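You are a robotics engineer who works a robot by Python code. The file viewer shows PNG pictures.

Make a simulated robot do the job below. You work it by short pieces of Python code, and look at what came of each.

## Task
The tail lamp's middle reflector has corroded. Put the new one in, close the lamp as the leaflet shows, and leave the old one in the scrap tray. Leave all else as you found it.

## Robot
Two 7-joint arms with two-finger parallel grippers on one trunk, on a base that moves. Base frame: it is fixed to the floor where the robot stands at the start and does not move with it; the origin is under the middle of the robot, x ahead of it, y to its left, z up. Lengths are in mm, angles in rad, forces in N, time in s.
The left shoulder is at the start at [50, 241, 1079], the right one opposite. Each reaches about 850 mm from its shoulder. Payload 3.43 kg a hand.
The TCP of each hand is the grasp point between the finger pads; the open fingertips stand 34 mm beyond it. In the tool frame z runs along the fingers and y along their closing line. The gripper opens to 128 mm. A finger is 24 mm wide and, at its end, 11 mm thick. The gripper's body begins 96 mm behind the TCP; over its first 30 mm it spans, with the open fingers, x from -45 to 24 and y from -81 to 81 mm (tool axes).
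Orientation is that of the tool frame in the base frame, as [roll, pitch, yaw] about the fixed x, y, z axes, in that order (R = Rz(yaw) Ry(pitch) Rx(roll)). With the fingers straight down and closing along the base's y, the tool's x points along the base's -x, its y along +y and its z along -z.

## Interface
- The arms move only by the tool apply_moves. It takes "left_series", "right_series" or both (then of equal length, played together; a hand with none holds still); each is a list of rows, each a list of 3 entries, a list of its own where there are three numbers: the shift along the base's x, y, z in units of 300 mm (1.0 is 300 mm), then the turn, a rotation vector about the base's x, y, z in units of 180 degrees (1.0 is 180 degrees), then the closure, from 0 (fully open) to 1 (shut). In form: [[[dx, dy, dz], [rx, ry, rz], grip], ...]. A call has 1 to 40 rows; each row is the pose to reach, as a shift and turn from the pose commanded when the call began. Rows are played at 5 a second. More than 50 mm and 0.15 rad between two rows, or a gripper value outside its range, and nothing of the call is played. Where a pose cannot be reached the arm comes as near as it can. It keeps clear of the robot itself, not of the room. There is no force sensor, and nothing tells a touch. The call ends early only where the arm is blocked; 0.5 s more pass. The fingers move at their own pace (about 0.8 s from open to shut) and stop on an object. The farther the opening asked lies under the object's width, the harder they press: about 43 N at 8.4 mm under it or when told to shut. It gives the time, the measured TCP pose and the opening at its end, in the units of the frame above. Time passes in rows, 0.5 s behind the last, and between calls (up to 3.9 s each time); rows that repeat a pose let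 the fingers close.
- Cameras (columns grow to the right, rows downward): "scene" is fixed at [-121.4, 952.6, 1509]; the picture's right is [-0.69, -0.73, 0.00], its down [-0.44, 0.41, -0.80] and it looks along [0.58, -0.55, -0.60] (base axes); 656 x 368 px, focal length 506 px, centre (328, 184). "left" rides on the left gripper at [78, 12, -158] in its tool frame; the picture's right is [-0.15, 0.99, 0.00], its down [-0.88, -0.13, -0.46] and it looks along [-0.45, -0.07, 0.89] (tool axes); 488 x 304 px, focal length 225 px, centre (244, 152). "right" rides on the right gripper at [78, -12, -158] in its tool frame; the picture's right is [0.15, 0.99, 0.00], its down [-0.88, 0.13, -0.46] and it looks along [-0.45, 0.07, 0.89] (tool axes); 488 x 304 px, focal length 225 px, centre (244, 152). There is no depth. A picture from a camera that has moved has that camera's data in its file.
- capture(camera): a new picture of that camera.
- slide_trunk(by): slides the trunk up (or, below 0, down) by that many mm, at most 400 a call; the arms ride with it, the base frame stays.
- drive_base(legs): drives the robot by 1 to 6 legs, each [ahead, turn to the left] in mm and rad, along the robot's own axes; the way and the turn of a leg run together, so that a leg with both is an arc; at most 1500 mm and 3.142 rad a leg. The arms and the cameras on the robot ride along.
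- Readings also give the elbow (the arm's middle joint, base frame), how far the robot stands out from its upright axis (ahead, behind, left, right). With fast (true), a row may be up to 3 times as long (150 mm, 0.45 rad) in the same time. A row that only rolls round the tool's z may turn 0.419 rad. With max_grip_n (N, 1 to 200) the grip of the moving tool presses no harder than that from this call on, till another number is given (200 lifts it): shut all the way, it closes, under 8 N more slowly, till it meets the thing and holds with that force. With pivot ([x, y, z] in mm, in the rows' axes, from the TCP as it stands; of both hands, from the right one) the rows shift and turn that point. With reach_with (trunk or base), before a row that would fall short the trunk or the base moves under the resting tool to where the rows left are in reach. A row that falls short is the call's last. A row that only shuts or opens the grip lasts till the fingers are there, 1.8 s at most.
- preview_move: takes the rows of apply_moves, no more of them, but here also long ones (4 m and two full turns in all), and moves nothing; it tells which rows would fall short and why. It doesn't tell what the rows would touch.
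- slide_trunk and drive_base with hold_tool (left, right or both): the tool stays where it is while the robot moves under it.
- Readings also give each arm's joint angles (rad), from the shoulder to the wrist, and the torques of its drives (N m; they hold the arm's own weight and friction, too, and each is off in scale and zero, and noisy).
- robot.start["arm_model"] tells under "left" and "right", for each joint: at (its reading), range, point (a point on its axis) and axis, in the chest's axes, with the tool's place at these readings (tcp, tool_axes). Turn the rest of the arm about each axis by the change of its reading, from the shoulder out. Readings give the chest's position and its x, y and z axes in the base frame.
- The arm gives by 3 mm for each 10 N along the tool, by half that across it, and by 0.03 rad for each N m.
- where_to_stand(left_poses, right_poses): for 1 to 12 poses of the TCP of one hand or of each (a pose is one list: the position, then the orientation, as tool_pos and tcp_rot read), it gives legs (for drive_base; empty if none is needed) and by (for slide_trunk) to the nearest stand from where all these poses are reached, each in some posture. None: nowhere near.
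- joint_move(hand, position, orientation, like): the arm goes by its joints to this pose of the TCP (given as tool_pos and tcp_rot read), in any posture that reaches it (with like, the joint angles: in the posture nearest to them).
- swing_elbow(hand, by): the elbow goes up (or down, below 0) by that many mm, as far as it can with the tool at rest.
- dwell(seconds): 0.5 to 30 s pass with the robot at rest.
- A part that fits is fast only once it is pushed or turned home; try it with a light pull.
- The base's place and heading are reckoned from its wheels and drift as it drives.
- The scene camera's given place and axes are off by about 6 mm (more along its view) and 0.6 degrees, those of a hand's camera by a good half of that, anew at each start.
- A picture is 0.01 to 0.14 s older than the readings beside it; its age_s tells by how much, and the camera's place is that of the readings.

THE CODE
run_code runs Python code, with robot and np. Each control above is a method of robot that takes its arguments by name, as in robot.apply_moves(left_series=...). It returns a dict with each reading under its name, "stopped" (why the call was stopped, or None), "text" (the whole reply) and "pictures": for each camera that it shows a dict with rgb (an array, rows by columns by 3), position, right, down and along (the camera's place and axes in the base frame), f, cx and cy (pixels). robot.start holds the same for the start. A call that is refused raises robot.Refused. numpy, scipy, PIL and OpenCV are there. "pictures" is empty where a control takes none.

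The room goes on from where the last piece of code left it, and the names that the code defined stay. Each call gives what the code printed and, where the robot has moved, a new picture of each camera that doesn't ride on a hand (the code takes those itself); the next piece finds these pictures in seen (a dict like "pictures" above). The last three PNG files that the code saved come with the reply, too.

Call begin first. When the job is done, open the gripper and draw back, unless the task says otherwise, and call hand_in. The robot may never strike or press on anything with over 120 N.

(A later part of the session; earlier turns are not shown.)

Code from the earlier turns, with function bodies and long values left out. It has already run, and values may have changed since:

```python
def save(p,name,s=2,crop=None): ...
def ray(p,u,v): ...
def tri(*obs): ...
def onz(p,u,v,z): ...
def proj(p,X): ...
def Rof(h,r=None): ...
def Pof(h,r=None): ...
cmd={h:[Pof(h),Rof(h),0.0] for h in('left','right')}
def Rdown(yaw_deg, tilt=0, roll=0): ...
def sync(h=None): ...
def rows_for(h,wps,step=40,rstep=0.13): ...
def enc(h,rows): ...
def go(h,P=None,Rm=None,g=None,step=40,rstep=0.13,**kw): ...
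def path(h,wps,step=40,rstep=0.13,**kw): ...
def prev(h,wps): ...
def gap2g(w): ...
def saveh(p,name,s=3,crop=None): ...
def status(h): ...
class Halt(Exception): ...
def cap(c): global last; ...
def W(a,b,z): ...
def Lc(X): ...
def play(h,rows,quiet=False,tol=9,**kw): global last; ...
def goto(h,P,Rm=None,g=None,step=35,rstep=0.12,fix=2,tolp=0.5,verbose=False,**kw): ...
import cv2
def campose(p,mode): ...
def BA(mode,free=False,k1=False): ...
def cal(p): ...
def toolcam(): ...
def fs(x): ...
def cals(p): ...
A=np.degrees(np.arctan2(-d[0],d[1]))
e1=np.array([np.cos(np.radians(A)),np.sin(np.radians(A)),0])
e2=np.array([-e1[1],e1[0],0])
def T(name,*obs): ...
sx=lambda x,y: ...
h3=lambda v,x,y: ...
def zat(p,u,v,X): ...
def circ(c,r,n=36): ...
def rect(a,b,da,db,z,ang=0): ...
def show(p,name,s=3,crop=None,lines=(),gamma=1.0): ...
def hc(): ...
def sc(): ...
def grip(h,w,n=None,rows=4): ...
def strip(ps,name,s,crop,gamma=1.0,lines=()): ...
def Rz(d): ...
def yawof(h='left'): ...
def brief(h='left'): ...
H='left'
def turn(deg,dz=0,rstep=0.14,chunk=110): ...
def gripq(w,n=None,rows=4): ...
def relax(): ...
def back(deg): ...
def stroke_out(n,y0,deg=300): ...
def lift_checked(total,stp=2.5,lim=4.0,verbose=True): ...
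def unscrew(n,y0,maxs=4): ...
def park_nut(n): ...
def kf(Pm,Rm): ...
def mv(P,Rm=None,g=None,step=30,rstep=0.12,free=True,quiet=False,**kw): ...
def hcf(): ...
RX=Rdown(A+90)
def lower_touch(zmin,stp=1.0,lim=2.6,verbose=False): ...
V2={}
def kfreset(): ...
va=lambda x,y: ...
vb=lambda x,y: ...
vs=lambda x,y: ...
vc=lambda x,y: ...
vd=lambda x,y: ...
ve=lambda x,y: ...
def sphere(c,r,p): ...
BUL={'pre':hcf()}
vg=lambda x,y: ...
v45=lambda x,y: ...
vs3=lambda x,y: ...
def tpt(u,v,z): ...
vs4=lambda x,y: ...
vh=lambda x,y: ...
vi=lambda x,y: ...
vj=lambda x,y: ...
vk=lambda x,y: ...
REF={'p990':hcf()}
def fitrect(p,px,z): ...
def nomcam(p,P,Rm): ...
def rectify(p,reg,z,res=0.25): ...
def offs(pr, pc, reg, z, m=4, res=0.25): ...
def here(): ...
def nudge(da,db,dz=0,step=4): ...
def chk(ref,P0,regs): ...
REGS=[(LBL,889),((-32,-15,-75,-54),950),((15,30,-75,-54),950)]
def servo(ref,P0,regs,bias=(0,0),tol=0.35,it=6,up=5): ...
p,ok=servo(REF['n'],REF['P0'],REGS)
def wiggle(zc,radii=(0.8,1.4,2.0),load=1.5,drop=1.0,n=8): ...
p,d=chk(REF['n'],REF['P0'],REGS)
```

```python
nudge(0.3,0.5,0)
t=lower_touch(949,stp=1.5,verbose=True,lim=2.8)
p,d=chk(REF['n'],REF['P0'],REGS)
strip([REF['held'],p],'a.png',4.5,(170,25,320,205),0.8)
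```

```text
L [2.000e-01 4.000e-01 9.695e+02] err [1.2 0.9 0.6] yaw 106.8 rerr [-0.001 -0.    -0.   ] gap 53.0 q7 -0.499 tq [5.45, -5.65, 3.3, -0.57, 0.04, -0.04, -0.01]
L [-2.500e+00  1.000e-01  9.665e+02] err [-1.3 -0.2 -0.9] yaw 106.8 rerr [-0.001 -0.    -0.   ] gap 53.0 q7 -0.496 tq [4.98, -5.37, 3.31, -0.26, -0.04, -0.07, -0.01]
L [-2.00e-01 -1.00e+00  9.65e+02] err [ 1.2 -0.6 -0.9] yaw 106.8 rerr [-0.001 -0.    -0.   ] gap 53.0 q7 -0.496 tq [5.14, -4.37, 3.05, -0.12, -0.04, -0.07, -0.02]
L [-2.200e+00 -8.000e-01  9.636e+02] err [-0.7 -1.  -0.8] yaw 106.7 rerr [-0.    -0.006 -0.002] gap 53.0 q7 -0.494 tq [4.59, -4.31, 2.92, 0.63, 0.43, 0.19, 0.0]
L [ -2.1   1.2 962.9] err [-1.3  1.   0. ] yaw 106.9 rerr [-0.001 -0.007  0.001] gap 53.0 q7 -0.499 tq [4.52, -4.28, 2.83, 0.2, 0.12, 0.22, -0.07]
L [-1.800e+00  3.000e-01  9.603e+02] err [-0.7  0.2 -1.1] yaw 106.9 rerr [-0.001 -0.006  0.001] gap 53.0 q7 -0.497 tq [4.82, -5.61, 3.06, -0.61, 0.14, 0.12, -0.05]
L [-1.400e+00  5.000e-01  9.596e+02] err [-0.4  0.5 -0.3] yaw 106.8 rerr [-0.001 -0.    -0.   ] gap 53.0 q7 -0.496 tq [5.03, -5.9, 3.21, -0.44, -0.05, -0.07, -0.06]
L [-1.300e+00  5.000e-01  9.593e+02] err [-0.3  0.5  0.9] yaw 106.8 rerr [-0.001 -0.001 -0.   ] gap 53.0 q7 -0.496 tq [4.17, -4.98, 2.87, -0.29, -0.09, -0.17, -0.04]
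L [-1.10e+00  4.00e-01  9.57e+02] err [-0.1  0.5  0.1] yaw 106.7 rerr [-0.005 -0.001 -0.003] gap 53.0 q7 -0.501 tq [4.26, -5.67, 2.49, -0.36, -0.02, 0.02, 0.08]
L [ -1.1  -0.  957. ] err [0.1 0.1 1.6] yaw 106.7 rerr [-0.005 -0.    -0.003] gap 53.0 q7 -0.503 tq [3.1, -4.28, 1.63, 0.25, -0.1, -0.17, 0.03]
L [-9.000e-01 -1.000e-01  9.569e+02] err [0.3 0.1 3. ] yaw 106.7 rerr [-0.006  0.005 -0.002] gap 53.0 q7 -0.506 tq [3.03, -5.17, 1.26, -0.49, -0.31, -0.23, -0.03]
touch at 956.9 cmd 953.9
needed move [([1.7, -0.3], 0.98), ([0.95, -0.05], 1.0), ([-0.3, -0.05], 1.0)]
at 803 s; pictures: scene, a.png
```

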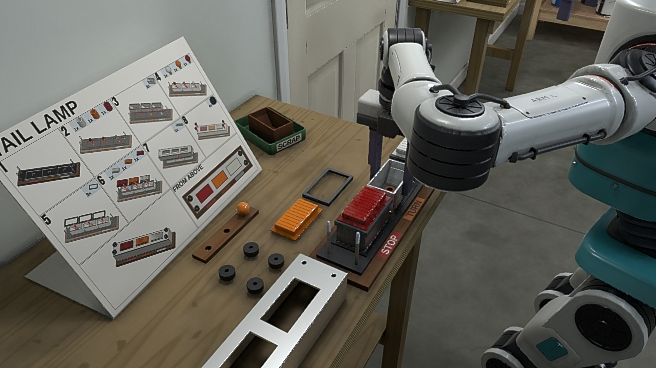

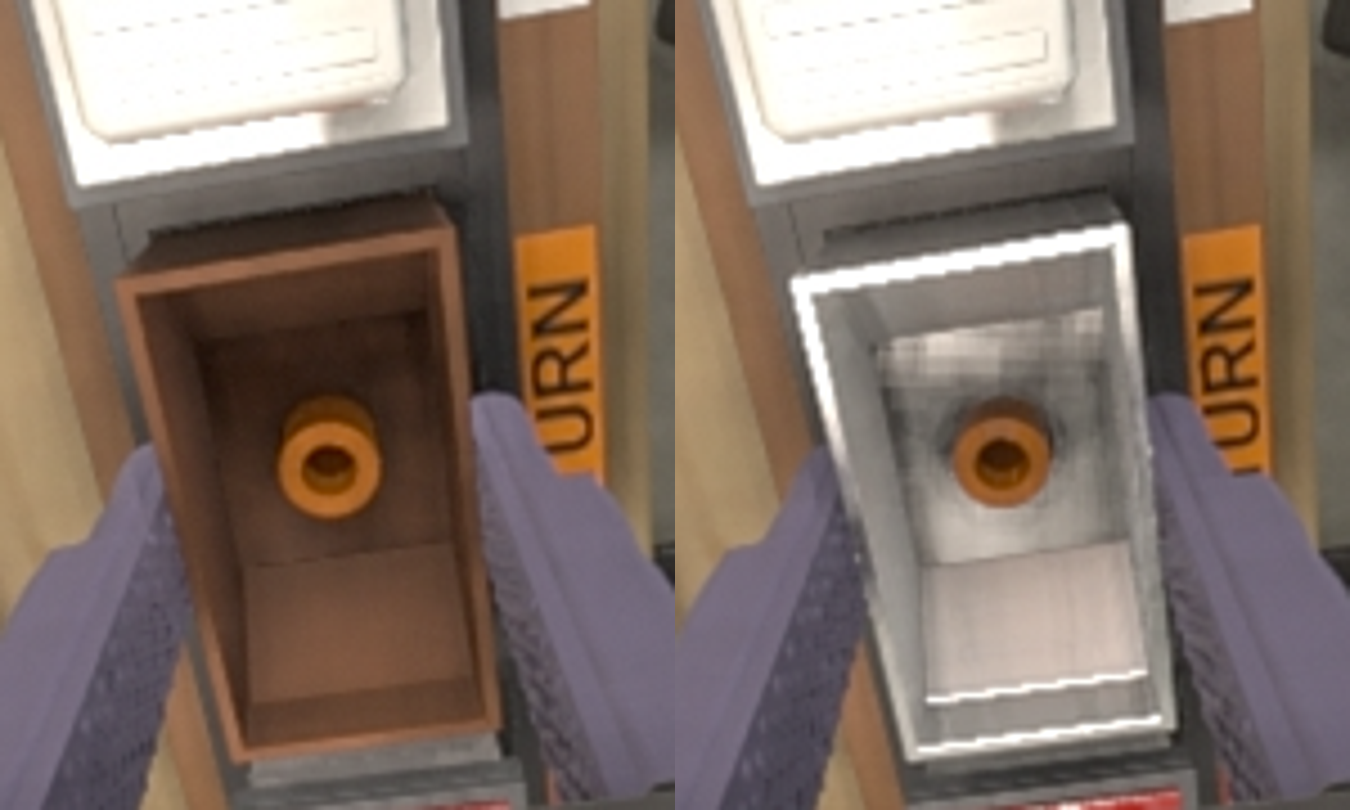

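```python
nudge(0.7,0,1.5)
base=cmd[H][0].copy();R0_=cmd[H][1].copy()
for yw,da,db in ((0.8,0,0),(-0.8,0,0),(0,0.8,0),(0,-0.8,0),(0,0,0.9),(0,0,-0.9),(0,0,0)):
    path(H,[(base+da*e1+db*e2,Rz(yw)@R0_,None)]*2,quiet=True);brief()
    if Pof(H)[2]<base[2]+0.3: break
path(H,[(base,R0_,None)]*2,quiet=True)
t=lower_touch(949,stp=1.0,verbose=True,lim=2.8)
p,d=chk(REF['n'],REF['P0'],REGS)
strip([REF['held'],p],'a.png',4.5,(170,25,320,205),0.8)
```

```text
L [-9.000e-01 -1.000e-01  9.569e+02] err [-0.4 -0.1  1.5] yaw 106.7 rerr [-0.006  0.005 -0.002] gap 53.0 q7 -0.504 tq [4.49, -3.94, 2.57, 0.01, -0.48, -0.02, 0.04]
L [-1.800e+00 -7.000e-01  9.571e+02] err [-1.1 -1.   1.7] yaw 107.6 rerr [ 0.003  0.004 -0.001] gap 53.0 q7 -0.478 tq [3.8, -5.3, 2.39, -0.03, 0.02, -0.45, 0.08]
L [-1.800e+00 -7.000e-01  9.544e+02] err [-1.1 -1.  -1. ] yaw 106.4 rerr [0.    0.    0.006] gap 53.0 q7 -0.501 tq [5.38, -5.98, 3.67, 0.21, 0.23, -0.29, -0.06]
L [-5.000e-01 -4.000e-01  9.565e+02] err [ 0.1 -0.3  2.1] yaw 106.8 rerr [ 0.003  0.001 -0.   ] gap 53.0 q7 -0.492 tq [5.48, -5.61, 3.58, -0.58, -0.08, -0.25, -0.02]
L [5.000e-01 7.000e-01 9.533e+02] err [ 0.7  1.  -0.1] yaw 106.8 rerr [ 0.003 -0.    -0.   ] gap 53.0 q7 -0.494 tq [5.26, -4.45, 3.41, -0.14, -0.21, -0.21, -0.06]
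L [5.000e-01 8.000e-01 9.531e+02] err [0.7 1.1 0.7] yaw 106.8 rerr [ 0.001 -0.001 -0.   ] gap 53.0 q7 -0.494 tq [4.59, -4.2, 3.17, 0.1, -0.13, -0.27, -0.1]
L [5.00e-01 9.00e-01 9.53e+02] err [0.6 1.2 1.6] yaw 106.8 rerr [-0.003 -0.004 -0.   ] gap 53.0 q7 -0.497 tq [3.79, -4.4, 2.51, -0.17, 0.0, -0.38, -0.1]
L [5.000e-01 1.000e+00 9.529e+02] err [0.6 1.3 2.5] yaw 106.8 rerr [-0.005 -0.005 -0.   ] gap 53.0 q7 -0.499 tq [3.2, -3.95, 1.8, -0.06, -0.1, 0.03, -0.16]
L [5.000e-01 1.000e+00 9.529e+02] err [0.6 1.3 3.5] yaw 106.8 rerr [-0.005 -0.003 -0.   ] gap 53.0 q7 -0.503 tq [3.25, -4.06, 1.63, -0.94, -0.38, -0.08, -0.14]
touch at 952.9 cmd 949.4
needed move [([0.5, -0.3], 0.99), ([0.0, -0.05], 1.0), ([-1.5, -0.05], 1.0)]
at 808 s; pictures: scene, a.png
```

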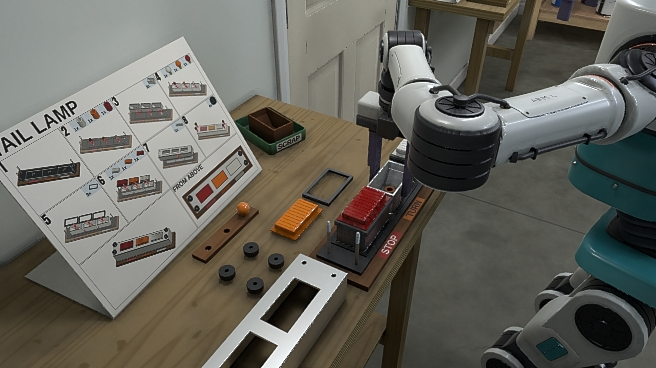

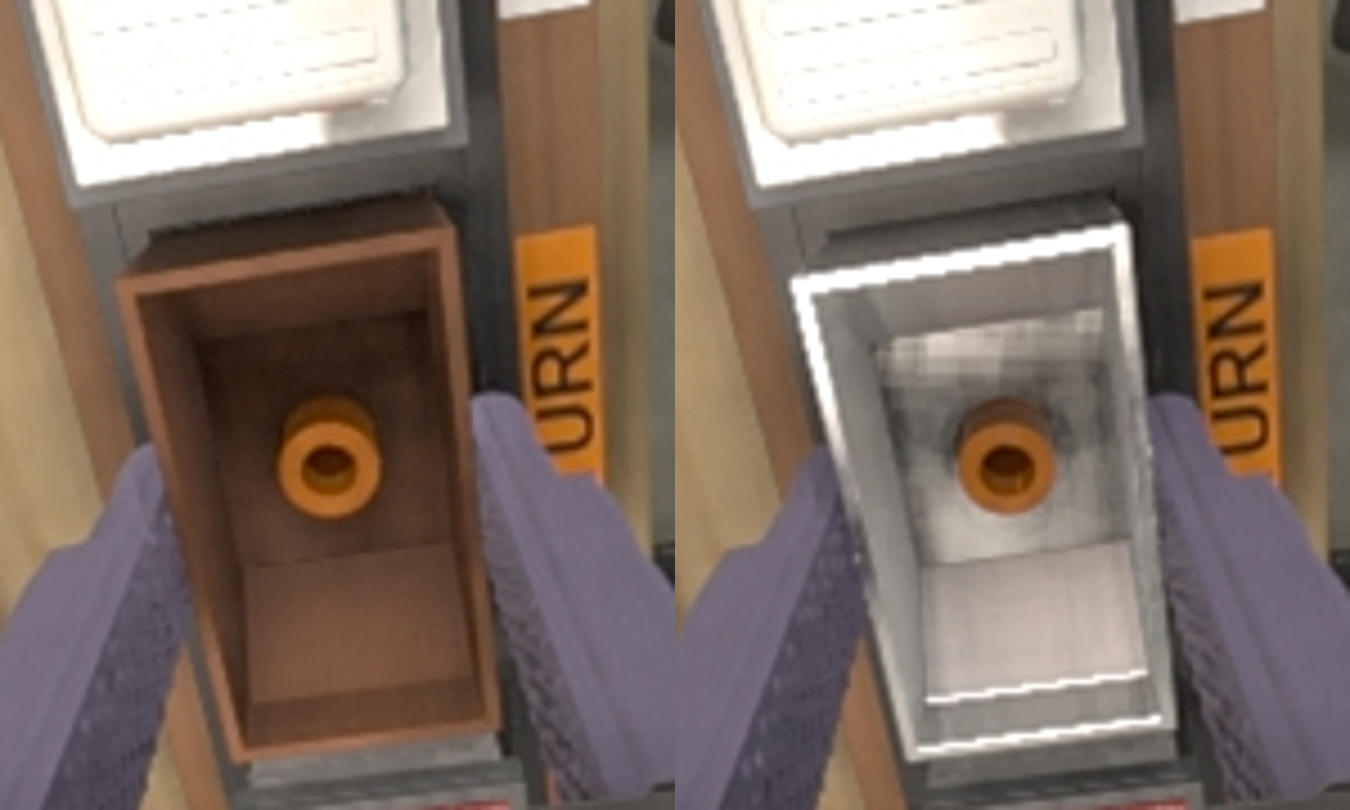

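```python
nudge(0,0,3.0)
gripq(74,None,5);pA=hcf()
mv(W(-0.5,0,990),RX,None,step=6);pB=hcf()
strip([REF['p990'],pB],'a.png',5,(180,40,310,200),0.8)
mv(W(40,0,1030),Rdown(A+45),None)
s_=sc();strip([V2['s3'],s_],'b.png',9,(360,140,440,220),0.6)
```

```text
L [ 7.000e-01 -4.000e-01  9.536e+02] err [1.2 0.  1.2] yaw 106.8 rerr [-0.003 -0.002 -0.   ] gap 53.0 q7 -0.501 tq [4.72, -5.38, 3.16, -0.94, -0.41, 0.16, -0.04]
L [-8.000e-01  5.000e-01  9.905e+02] err [-0.4  0.4  0.5] yaw 106.8 rerr [-0.002 -0.002 -0.001] gap 74.3 q7 -0.504 tq [4.82, -6.16, 3.05, -0.89, -0.05, -0.06, -0.06]
L [  42.     1.5 1029.5] err [ 1.5  2.1 -0.5] yaw 62.0 rerr [-0.001 -0.002  0.003] gap 74.3 q7 -1.375 tq [5.99, -6.54, 3.5, -1.33, 0.05, -0.04, 0.01]
at 814 s; pictures: scene, a.png, b.png
```

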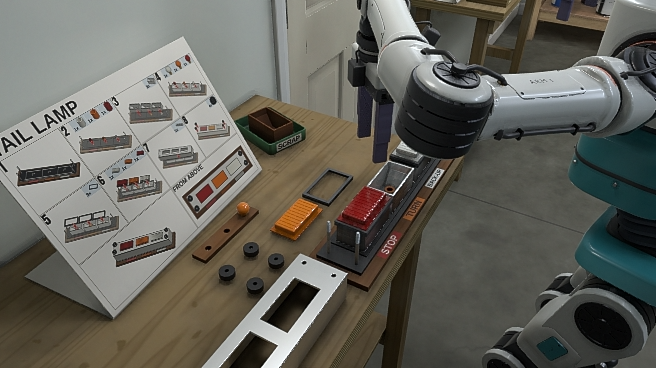

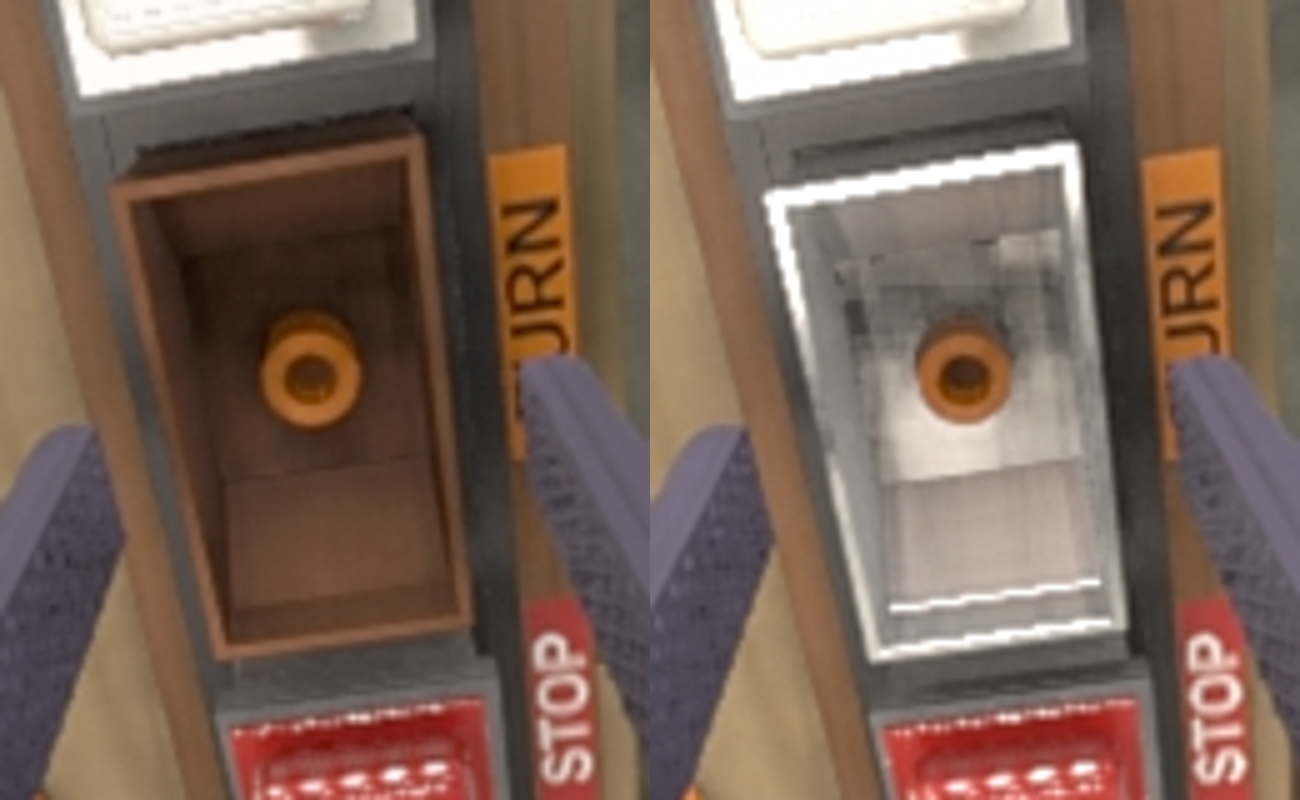

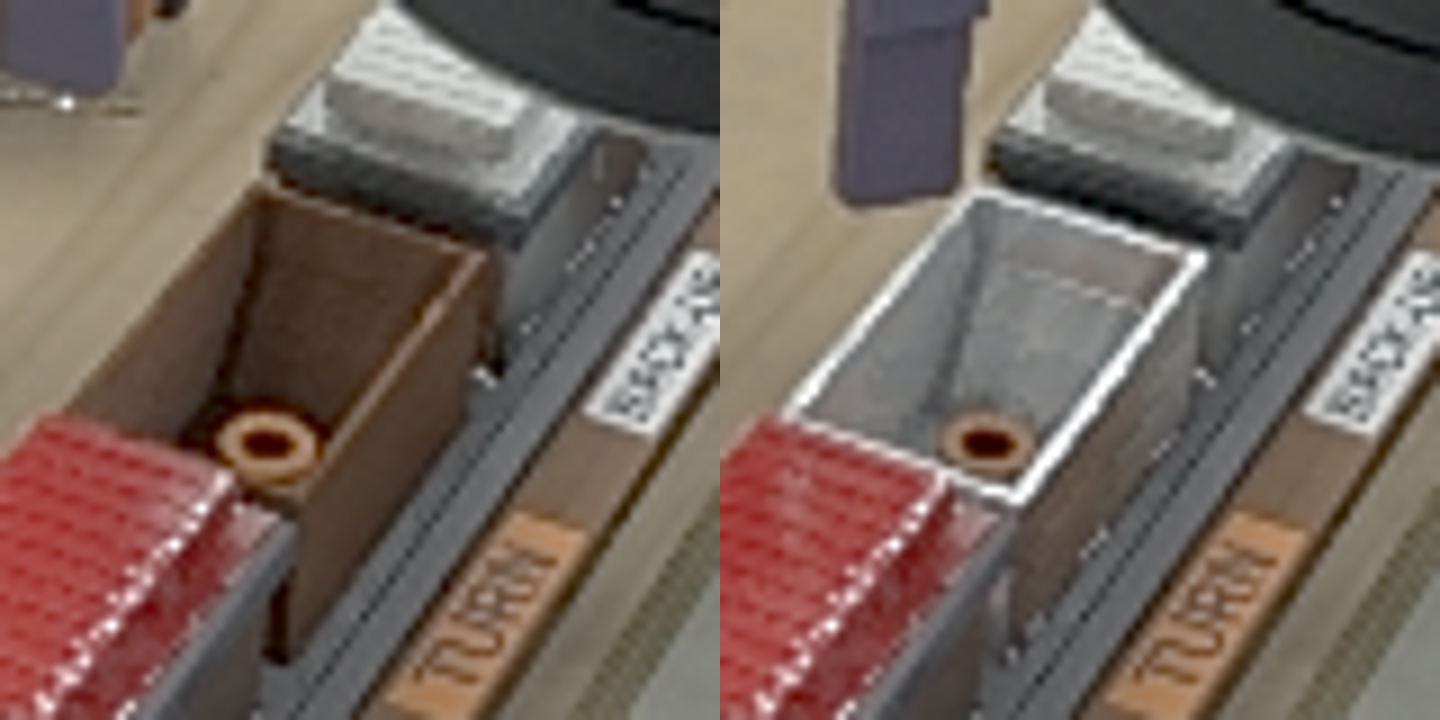

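```python
gripq(36,40,4)
mv(BUL['Pt']+[0,0,85],BUL['Rt'],None)
mv(BUL['Pt']+[0,0,35],BUL['Rt'],None,step=10)
p=hcf();show(p,'a.png',6,(190,60,300,190),[sphere(W(213.9,169.7,903.7),11.5,p)])
s_=sc();strip([BUL['s_t'],s_],'c.png',14,(242-25,210-25,242+25,210+25),0.6)
```

```text
L [ 214.8  170.1 1015.7] err [0.2 0.6 1.7] yaw 126.8 rerr [ 0.    -0.001 -0.001] gap 36.3 q7 -1.093 tq [8.8, -5.31, 2.51, -0.77, -0.09, -0.06, 0.03]
L [214.3 168.5 963.6] err [ 0.2 -1.1 -0.4] yaw 126.8 rerr [ 0.001 -0.003  0.   ] gap 36.3 q7 -1.08 tq [8.51, -4.58, 2.76, -1.54, 0.04, -0.09, -0.06]
at 820 s; pictures: scene, a.png, c.png
```

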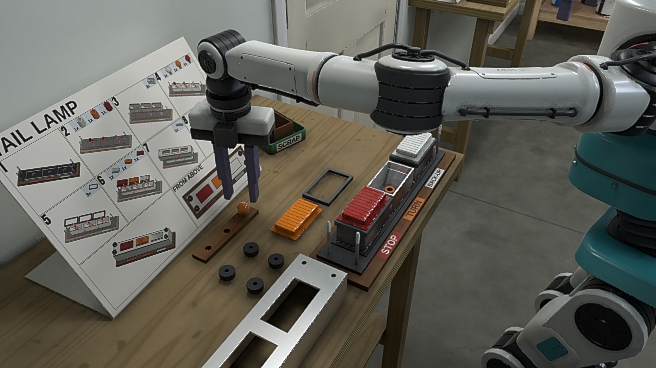

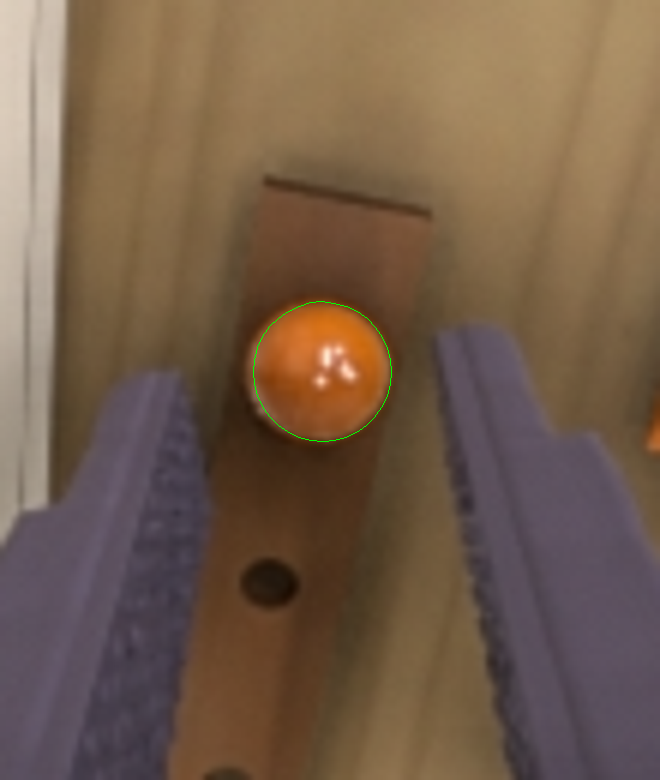

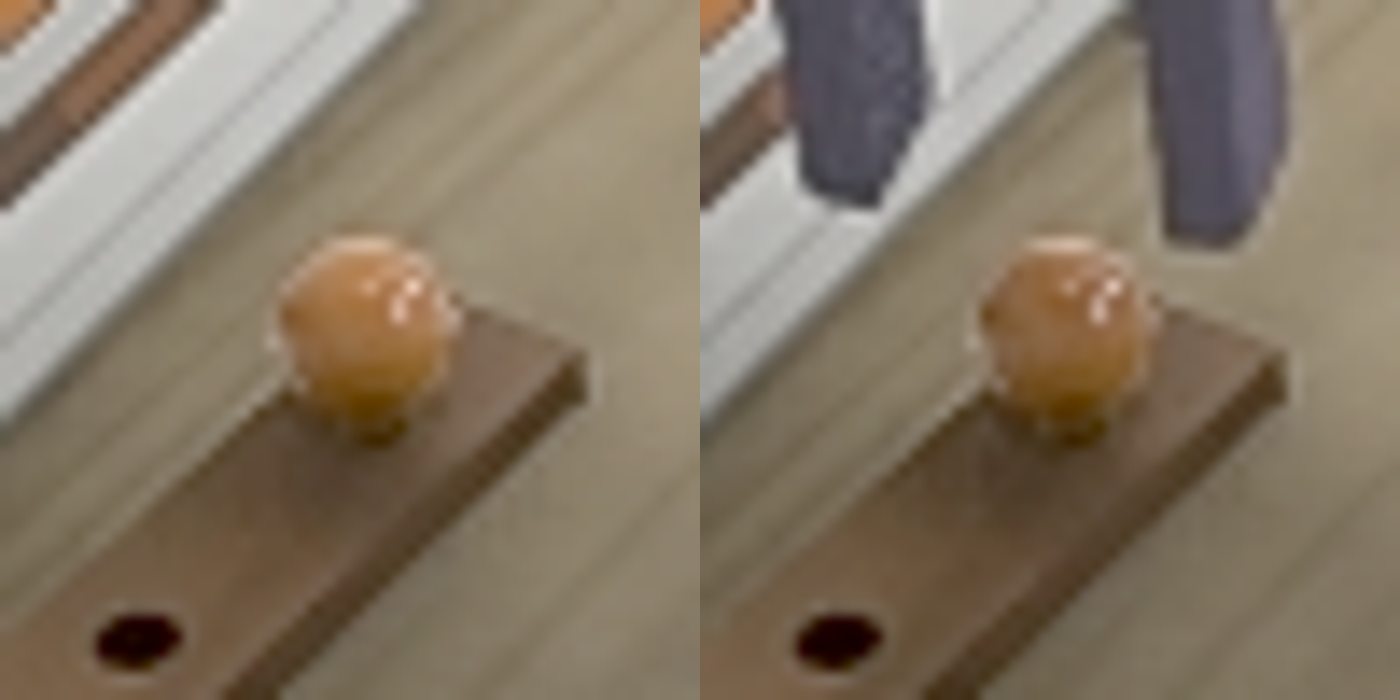

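```python
mv(BUL['Pt']+[0,0,0.5],BUL['Rt'],None,step=5)
p=hc()
def pshift(p0,p1,box,m=5,up=6):
    a=cv2.resize(p0['rgb'][box[1]:box[3],box[0]:box[2]],None,fx=up,fy=up,interpolation=cv2.INTER_CUBIC).astype(np.float32)
    b=cv2.resize(p1['rgb'][box[1]-m:box[3]+m,box[0]-m:box[2]+m],None,fx=up,fy=up,interpolation=cv2.INTER_CUBIC).astype(np.float32)
    r=cv2.matchTemplate(b,a,cv2.TM_CCOEFF_NORMED);_,mx,_,(j,i)=cv2.minMaxLoc(r);return (round(j/up-m,2),round(i/up-m,2)),round(mx,2)
print(pshift(BUL['open_t'],p,(227,118,260,152)),pshift(BUL['held_t'],BUL['open_t'],(232,118,255,152)),pshift(BUL['held_t'],p,(232,118,255,152)))
strip([BUL['held_t'],BUL['open_t'],p],'b.png',5,(195,80,295,190),0.8)
```

```text
L [215.5 167.8 927.2] err [ 1.6 -1.4 -2.3] yaw 126.8 rerr [ 0.001 -0.003  0.   ] gap 36.3 q7 -1.093 tq [8.51, -2.44, 2.57, -1.58, -0.03, -0.09, 0.01]
((0.83, 1.67), 0.98) ((0.0, 0.33), 0.95) ((0.83, 2.0), 0.96)
at 822 s; pictures: scene, b.png
```

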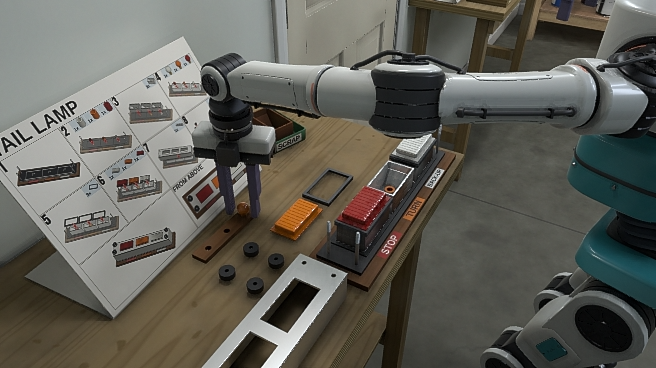

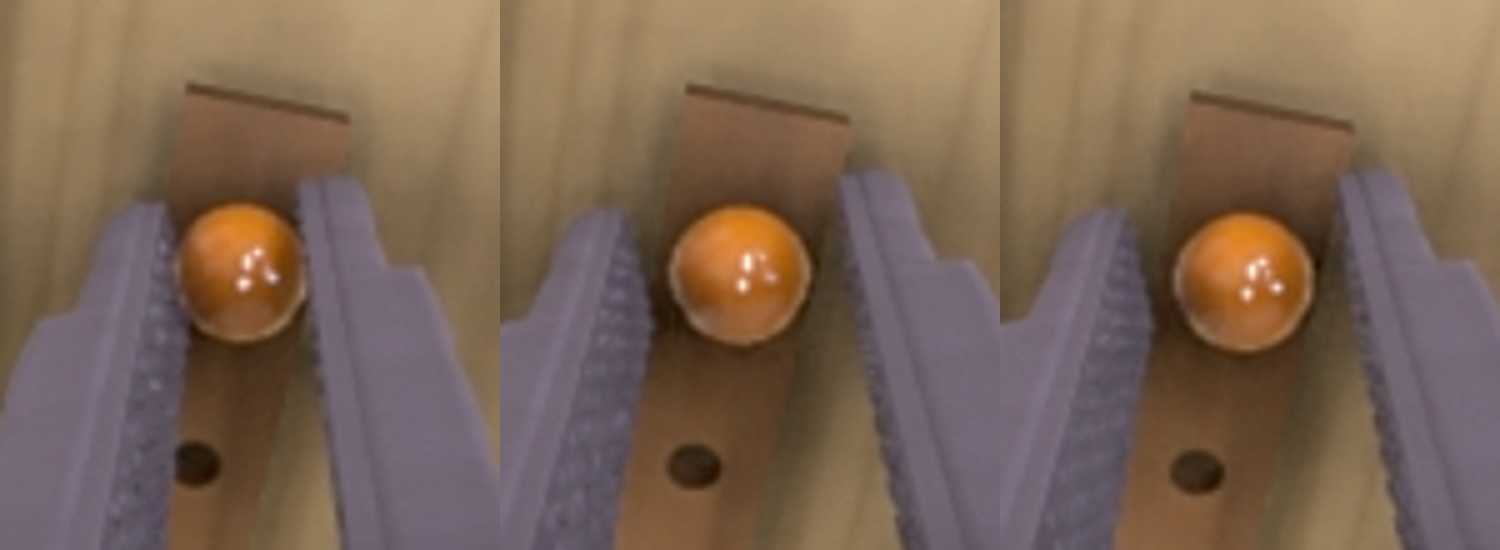

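```python
def center_on(ref,box,scale,tol=0.6,it=5,up=4):
    for i in range(it):
        p=cap(H);(du,dv),q=pshift(ref,p,box);print('px',du,dv,q)
        if max(abs(du),abs(dv))<tol: return p
        dt=np.array([-(0.15*du+1.0*dv),0.99*du-0.14*dv,0])*scale*0.8
        base=cmd[H][0]+cmd[H][1]@dt
        path(H,[(base+[0,0,up],None,None,2.5),(base,None,None,1.7),(base,None,None)],quiet=True)
    return p
nudge(0,0,0.5)
p=center_on(BUL['held_t'],(232,118,255,152),0.85)
gripq(0,20,7);brief();pA=hc()
ok=lift_checked(14,2.0,lim=4,verbose=False);brief()
mv(cmd[H][0]+[0,0,16],None,None,step=5);pB=hc();sB=sc()
print(pshift(BUL['held_t'],pB,(232,118,255,152)))
strip([V2['s4'],sB],'c.png',12,(242-28,203-30,242+28,203+25),0.6)
strip([BUL['held_t'],pA,pB],'b.png',5,(195,80,295,190),0.8)
```

```text
L [214.4 168.6 929.2] err [-0.  -0.6 -0.3] yaw 126.8 rerr [ 0.002 -0.004  0.   ] gap 36.3 q7 -1.087 tq [8.33, -4.48, 2.66, -2.08, 0.06, -0.07, 0.04]
px -0.83 0.33 0.95
px 0.17 0.17 0.94
L [213.5 169.4 929.4] err [-1.5 -0.5 -0.1] yaw 126.8 rerr [ 0.001 -0.002  0.   ] gap 22.3 q7 -1.093 tq [8.94, -3.45, 2.66, -1.83, 0.02, -0.03, -0.01]
L [216.2 169.3 942.1] err [ 1.1  0.2 -1.4] yaw 126.8 rerr [ 0.001 -0.002  0.   ] gap 22.3 q7 -1.091 tq [8.98, -4.7, 2.61, -1.79, 0.03, 0.04, 0.02]
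L [215.4 169.5 959.4] err [ 0.3  0.1 -0.1] yaw 126.8 rerr [ 0.001 -0.002  0.   ] gap 22.3 q7 -1.091 tq [9.11, -3.61, 2.45, -1.42, -0.09, 0.01, 0.02]
((0.0, 0.17), 0.9)
at 832 s; pictures: scene, c.png, b.png
```

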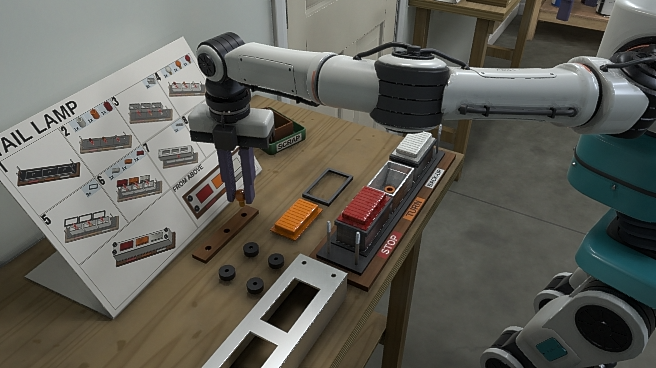

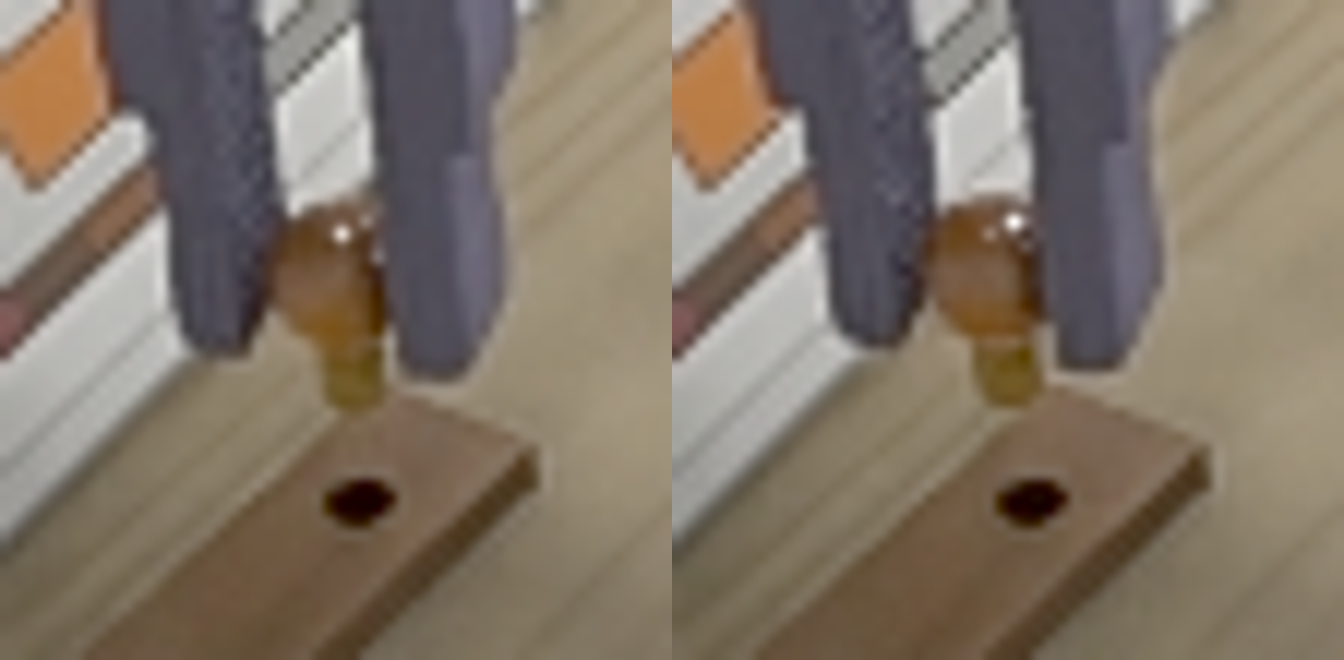

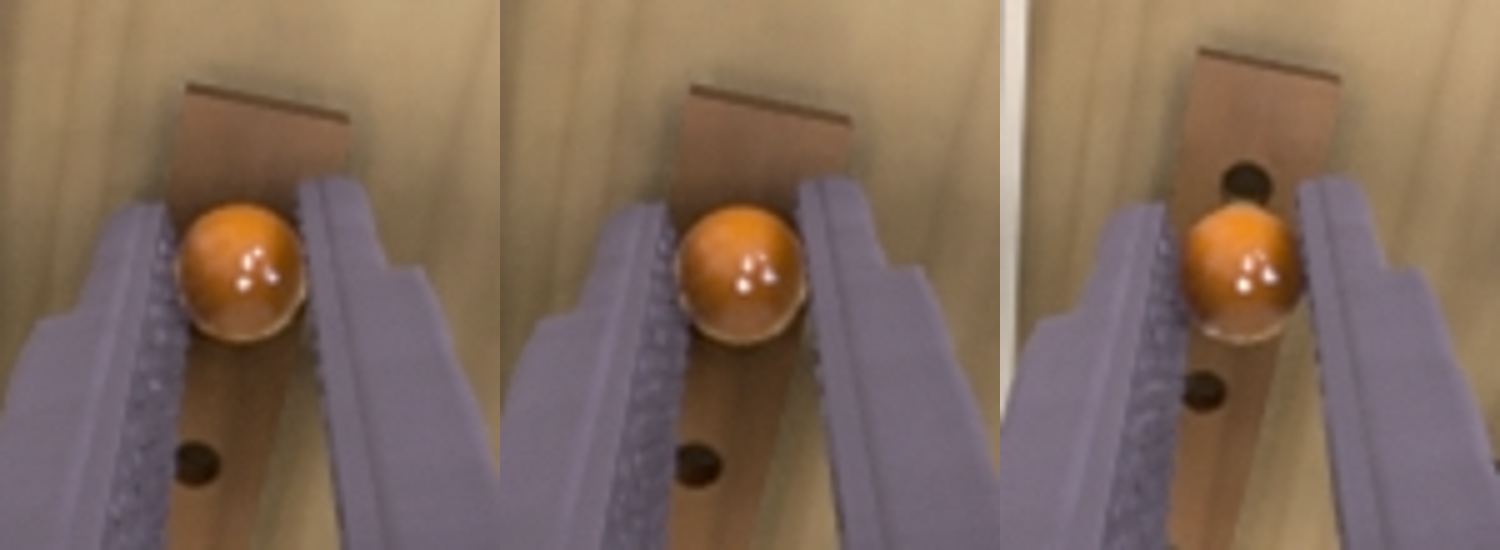

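```python
mv(np.array([*cmd[H][0][:2],1025]),None,None,step=15)
mv(BUL['P0']+[0,0,70],BUL['R0'],None,step=20)
mv(BUL['P0']+[0,0,45],BUL['R0'],None,step=8);p45=hc()
mv(BUL['P0']+[0,0,17],BUL['R0'],None,step=4)
BUL['n']=nomcam(BUL['pics'][0],BUL['P0'],BUL['R0']);BUL['n8']=nomcam(BUL['pics'][8],BUL['P0']+[0,0,8],BUL['R0'])
RB_=[((-62,-44,-36,36),889),((-33,-12,-75,-54),950),((-33,-12,54,75),950)]
p,d=chk(BUL['n'],BUL['P0'],RB_);p,d=chk(BUL['n8'],BUL['P0'],RB_)
strip([BUL['pics'][45],p45],'a.png',6,(195,70,295,170),0.7)
strip([BUL['pics'][16],p],'b.png',6,(195,70,295,170),0.7)
```

```text
L [ 215.1  171.6 1025.6] err [-0.7  2.   0.6] yaw 126.8 rerr [ 0.001 -0.002  0.   ] gap 22.3 q7 -1.107 tq [8.95, -5.65, 2.43, -1.18, -0.04, -0.1, 0.01]
L [  -2.6    1.4 1024.5] err [-2.4  0.6 -0.4] yaw 17.1 rerr [-0.002 -0.002  0.005] gap 22.3 q7 -2.07 tq [5.35, -6.61, 3.02, -1.31, 0.12, 0.06, -0.01]
L [-1.1000e+00  6.0000e-01  1.0013e+03] err [-0.7  0.3  1.4] yaw 17.1 rerr [-0.003  0.     0.005] gap 22.3 q7 -2.072 tq [4.79, -5.02, 3.24, -0.71, -0.07, -0.1, 0.01]
L [-2.000e-01 -1.200e+00  9.703e+02] err [ 0.7 -1.2 -1.6] yaw 17.1 rerr [-0.002 -0.002  0.005] gap 22.3 q7 -2.066 tq [5.06, -4.08, 3.23, -0.11, -0.03, -0.08, -0.06]
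needed move [([-0.6, 0.3], 0.98), ([-0.6, -0.2], 0.99), ([0.15, 1.05], 0.89)]
needed move [([-0.35, 0.8], 0.98), ([-0.35, 0.05], 0.99), ([0.4, 1.3], 0.92)]
at 840 s; pictures: scene, a.png, b.png
```

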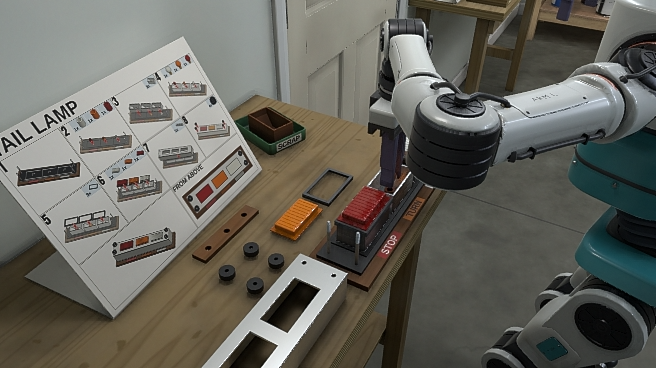

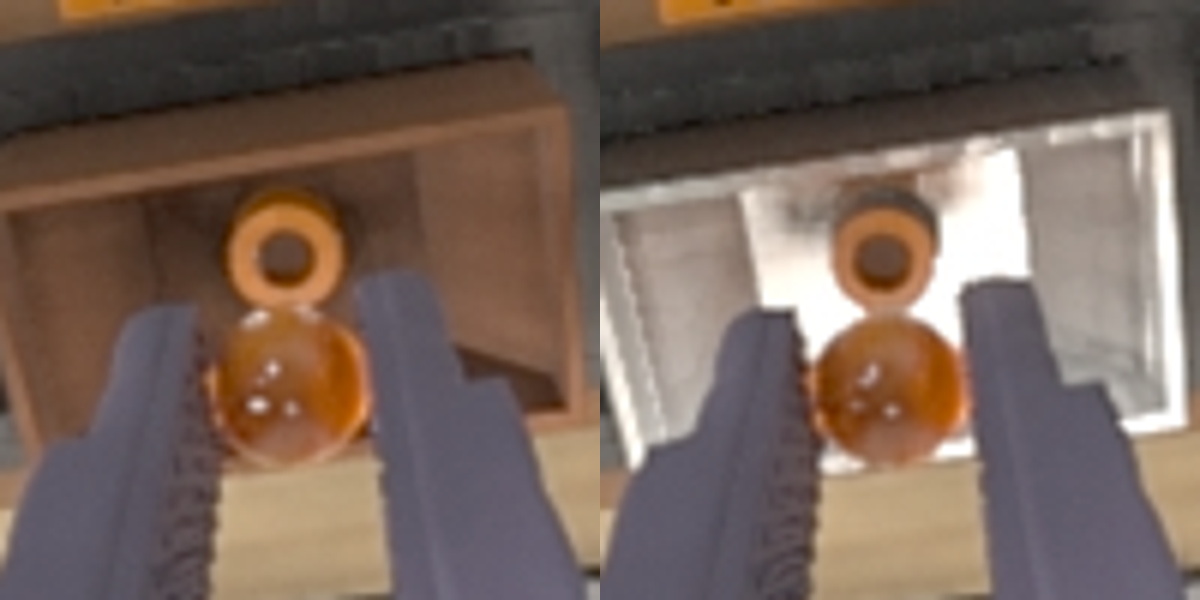

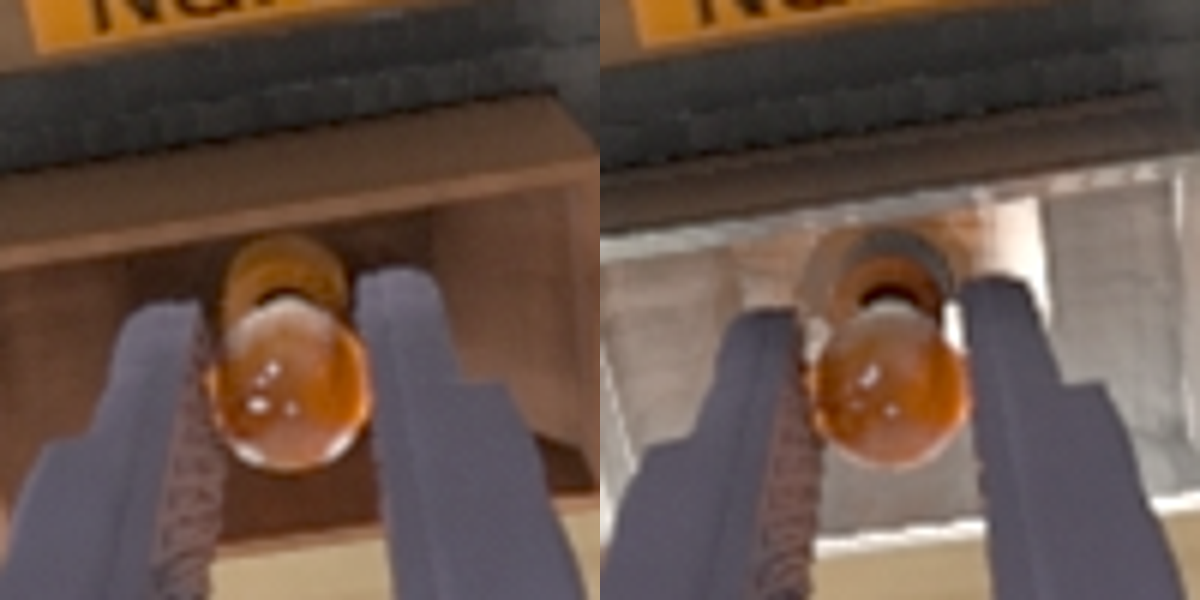

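```python
nudge(-0.2,0.3,-1)
t=lower_touch(955,stp=1.2,verbose=True,lim=2.2)
p,d=chk(BUL['n'],BUL['P0'],RB_)
strip([BUL['pics'][0],p],'b.png',6,(195,70,295,170),0.7)
```

```text
L [-5.000e-01 -4.000e-01  9.701e+02] err [ 0.3 -0.5 -0.4] yaw 17.1 rerr [-0.002  0.     0.004] gap 22.3 q7 -2.066 tq [4.9, -4.97, 3.02, -0.58, -0.03, -0.07, 0.02]
L [ 2.000e-01 -1.700e+00  9.682e+02] err [ 1.3 -1.5 -1.1] yaw 17.1 rerr [-0.002  0.     0.004] gap 22.3 q7 -2.066 tq [5.55, -4.97, 3.48, -0.58, 0.1, 0.05, -0.02]
L [-1.000e-01 -8.000e-01  9.677e+02] err [ 0.8 -0.8 -0.4] yaw 17.1 rerr [-0.002  0.     0.004] gap 22.3 q7 -2.066 tq [4.79, -4.4, 3.16, -0.13, -0.05, -0.08, -0.01]
L [-8.000e-01  0.000e+00  9.668e+02] err [-0.2 -0.2 -0.1] yaw 17.1 rerr [-0.002  0.     0.004] gap 22.3 q7 -2.065 tq [5.07, -4.38, 3.0, -0.38, -0.04, -0.07, -0.01]
L [-0.000e+00 -7.000e-01  9.667e+02] err [ 0.8 -0.6  1. ] yaw 17.1 rerr [-0.002  0.     0.004] gap 22.3 q7 -2.065 tq [4.68, -3.76, 3.09, -0.23, -0.07, -0.08, -0.01]
L [-5.000e-01 -1.000e+00  9.652e+02] err [ 0.4 -1.1  0.7] yaw 17.1 rerr [-0.002  0.     0.004] gap 22.3 q7 -2.065 tq [4.88, -3.83, 3.17, -0.4, -0.06, -0.08, -0.04]
L [ 0.000e+00 -2.000e-01  9.638e+02] err [ 0.7 -0.2  0.5] yaw 17.1 rerr [-0.002  0.     0.004] gap 22.3 q7 -2.065 tq [5.1, -4.14, 3.11, -0.35, -0.07, -0.12, 0.0]
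L [-5.000e-01  3.000e-01  9.628e+02] err [0.  0.2 0.7] yaw 17.1 rerr [-0.002 -0.002  0.004] gap 22.3 q7 -2.066 tq [5.04, -3.73, 3.21, -0.17, -0.07, -0.01, -0.11]
L [-1.000e-01  2.000e-01  9.616e+02] err [0.5 0.2 0.7] yaw 17.1 rerr [-0.002  0.     0.004] gap 22.3 q7 -2.066 tq [4.74, -5.07, 3.05, -0.37, -0.06, -0.04, 0.02]
L [-7.000e-01  7.000e-01  9.604e+02] err [-0.3  0.5  0.7] yaw 17.1 rerr [-0.004 -0.     0.004] gap 22.3 q7 -2.068 tq [5.22, -5.05, 3.33, -0.31, -0.22, 0.05, 0.01]
L [-1.600e+00 -9.000e-01  9.595e+02] err [-0.7 -1.3  1. ] yaw 17.1 rerr [-0.002 -0.002  0.004] gap 22.3 q7 -2.061 tq [5.17, -5.1, 3.31, -0.71, 0.08, 0.03, -0.09]
L [-6.000e-01 -7.000e-01  9.589e+02] err [ 0.2 -0.8  1.6] yaw 17.1 rerr [-0.002  0.     0.004] gap 22.3 q7 -2.063 tq [4.85, -4.93, 3.0, -0.51, -0.04, -0.07, -0.01]
L [-1.600e+00  4.000e-01  9.553e+02] err [-1.   0.  -0.8] yaw 17.1 rerr [-0.002  0.     0.004] gap 22.3 q7 -2.063 tq [4.82, -4.59, 3.33, -0.29, -0.05, -0.06, -0.04]
L [-1.500e+00  2.000e-01  9.549e+02] err [-0.9 -0.2 -0.1] yaw 17.1 rerr [-0.002 -0.002  0.004] gap 22.3 q7 -2.063 tq [4.56, -4.04, 2.92, 0.08, -0.02, -0.03, 0.0]
no touch, z 954.9
needed move [([0.1, 0.25], 0.99), ([-0.15, -0.25], 0.99), ([0.6, 0.5], 0.92)]
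at 847 s; pictures: scene, b.png
```

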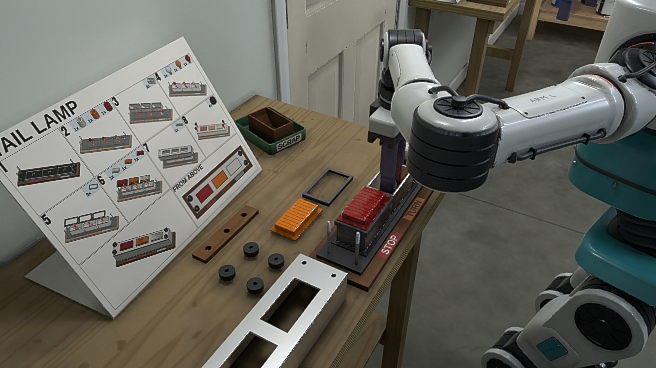

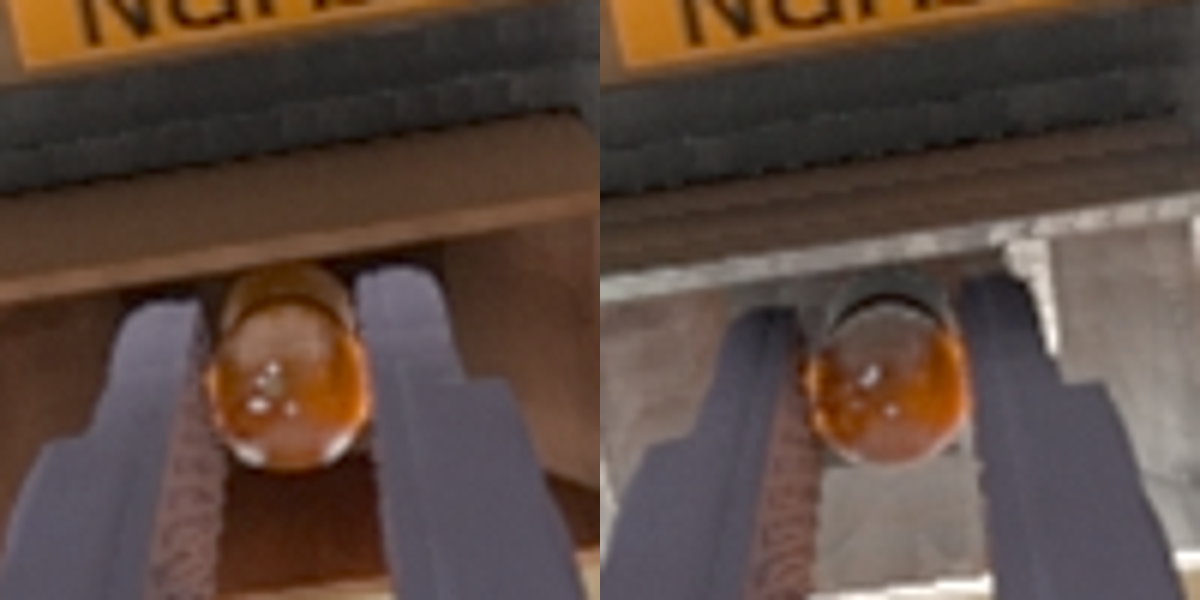

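```python
t=lower_touch(948,stp=1.0,verbose=True,lim=4.6)
pA=hc();zb=Pof(H)[2]
go(H,np.array([*cmd[H][0][:2],zb]),step=1.5,quiet=True);brief()
for i in range(2):
    go(H,cmd[H][0]+[0,0,1.0],quiet=True);brief()
pB=hc()
print(pshift(pA,pB,(150,40,330,90)))
strip([BUL['pics'][0],pA,pB],'b.png',5,(195,70,295,170),0.7)
```

```text
L [-1.600e+00  2.000e-01  9.552e+02] err [-1.  -0.2  1.2] yaw 17.1 rerr [-0.004 -0.     0.004] gap 22.3 q7 -2.066 tq [3.99, -4.85, 2.59, -0.5, -0.46, -0.12, 0.0]
L [-1.600e+00  2.000e-01  9.552e+02] err [-1.  -0.2  2.2] yaw 17.1 rerr [-0.002  0.     0.004] gap 22.3 q7 -2.066 tq [3.49, -4.53, 1.97, -0.98, -0.55, -0.26, -0.07]
L [-1.600e+00  2.000e-01  9.552e+02] err [-1.  -0.3  3.2] yaw 17.1 rerr [-0.002  0.     0.004] gap 22.3 q7 -2.066 tq [3.14, -4.34, 1.6, -0.73, -0.54, -0.34, -0.02]
L [-1.600e+00  2.000e-01  9.552e+02] err [-1.  -0.3  4.2] yaw 17.1 rerr [-0.002  0.     0.004] gap 22.3 q7 -2.066 tq [3.28, -4.16, 1.31, -0.7, -0.52, -0.27, -0.03]
L [-1.600e+00  2.000e-01  9.552e+02] err [-1.  -0.3  5.2] yaw 17.1 rerr [-0.002  0.     0.004] gap 22.3 q7 -2.066 tq [2.52, -4.5, 1.2, -0.75, -0.57, -0.44, -0.02]
touch at 955.2 cmd 950.0
L [-1.600e+00  2.000e-01  9.552e+02] err [-1.  -0.2  0. ] yaw 17.0 rerr [-0.005  0.     0.002] gap 22.3 q7 -2.066 tq [5.64, -3.76, 3.7, -0.88, -0.58, -0.11, -0.1]
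L [-1.500e+00  2.000e-01  9.552e+02] err [-0.9 -0.2 -1. ] yaw 17.0 rerr [-0.004  0.001  0.002] gap 22.3 q7 -2.065 tq [5.8, -5.01, 4.55, -1.58, -0.5, -0.24, 0.0]
L [ 3.000e-01 -4.000e-01  9.585e+02] err [ 1.  -0.3  1.3] yaw 17.0 rerr [-0.004  0.001  0.002] gap 22.3 q7 -2.065 tq [5.95, -5.08, 3.82, -0.98, -0.29, -0.16, -0.01]
((0.33, -1.33), 0.98)
at 851 s; pictures: scene, b.png
```

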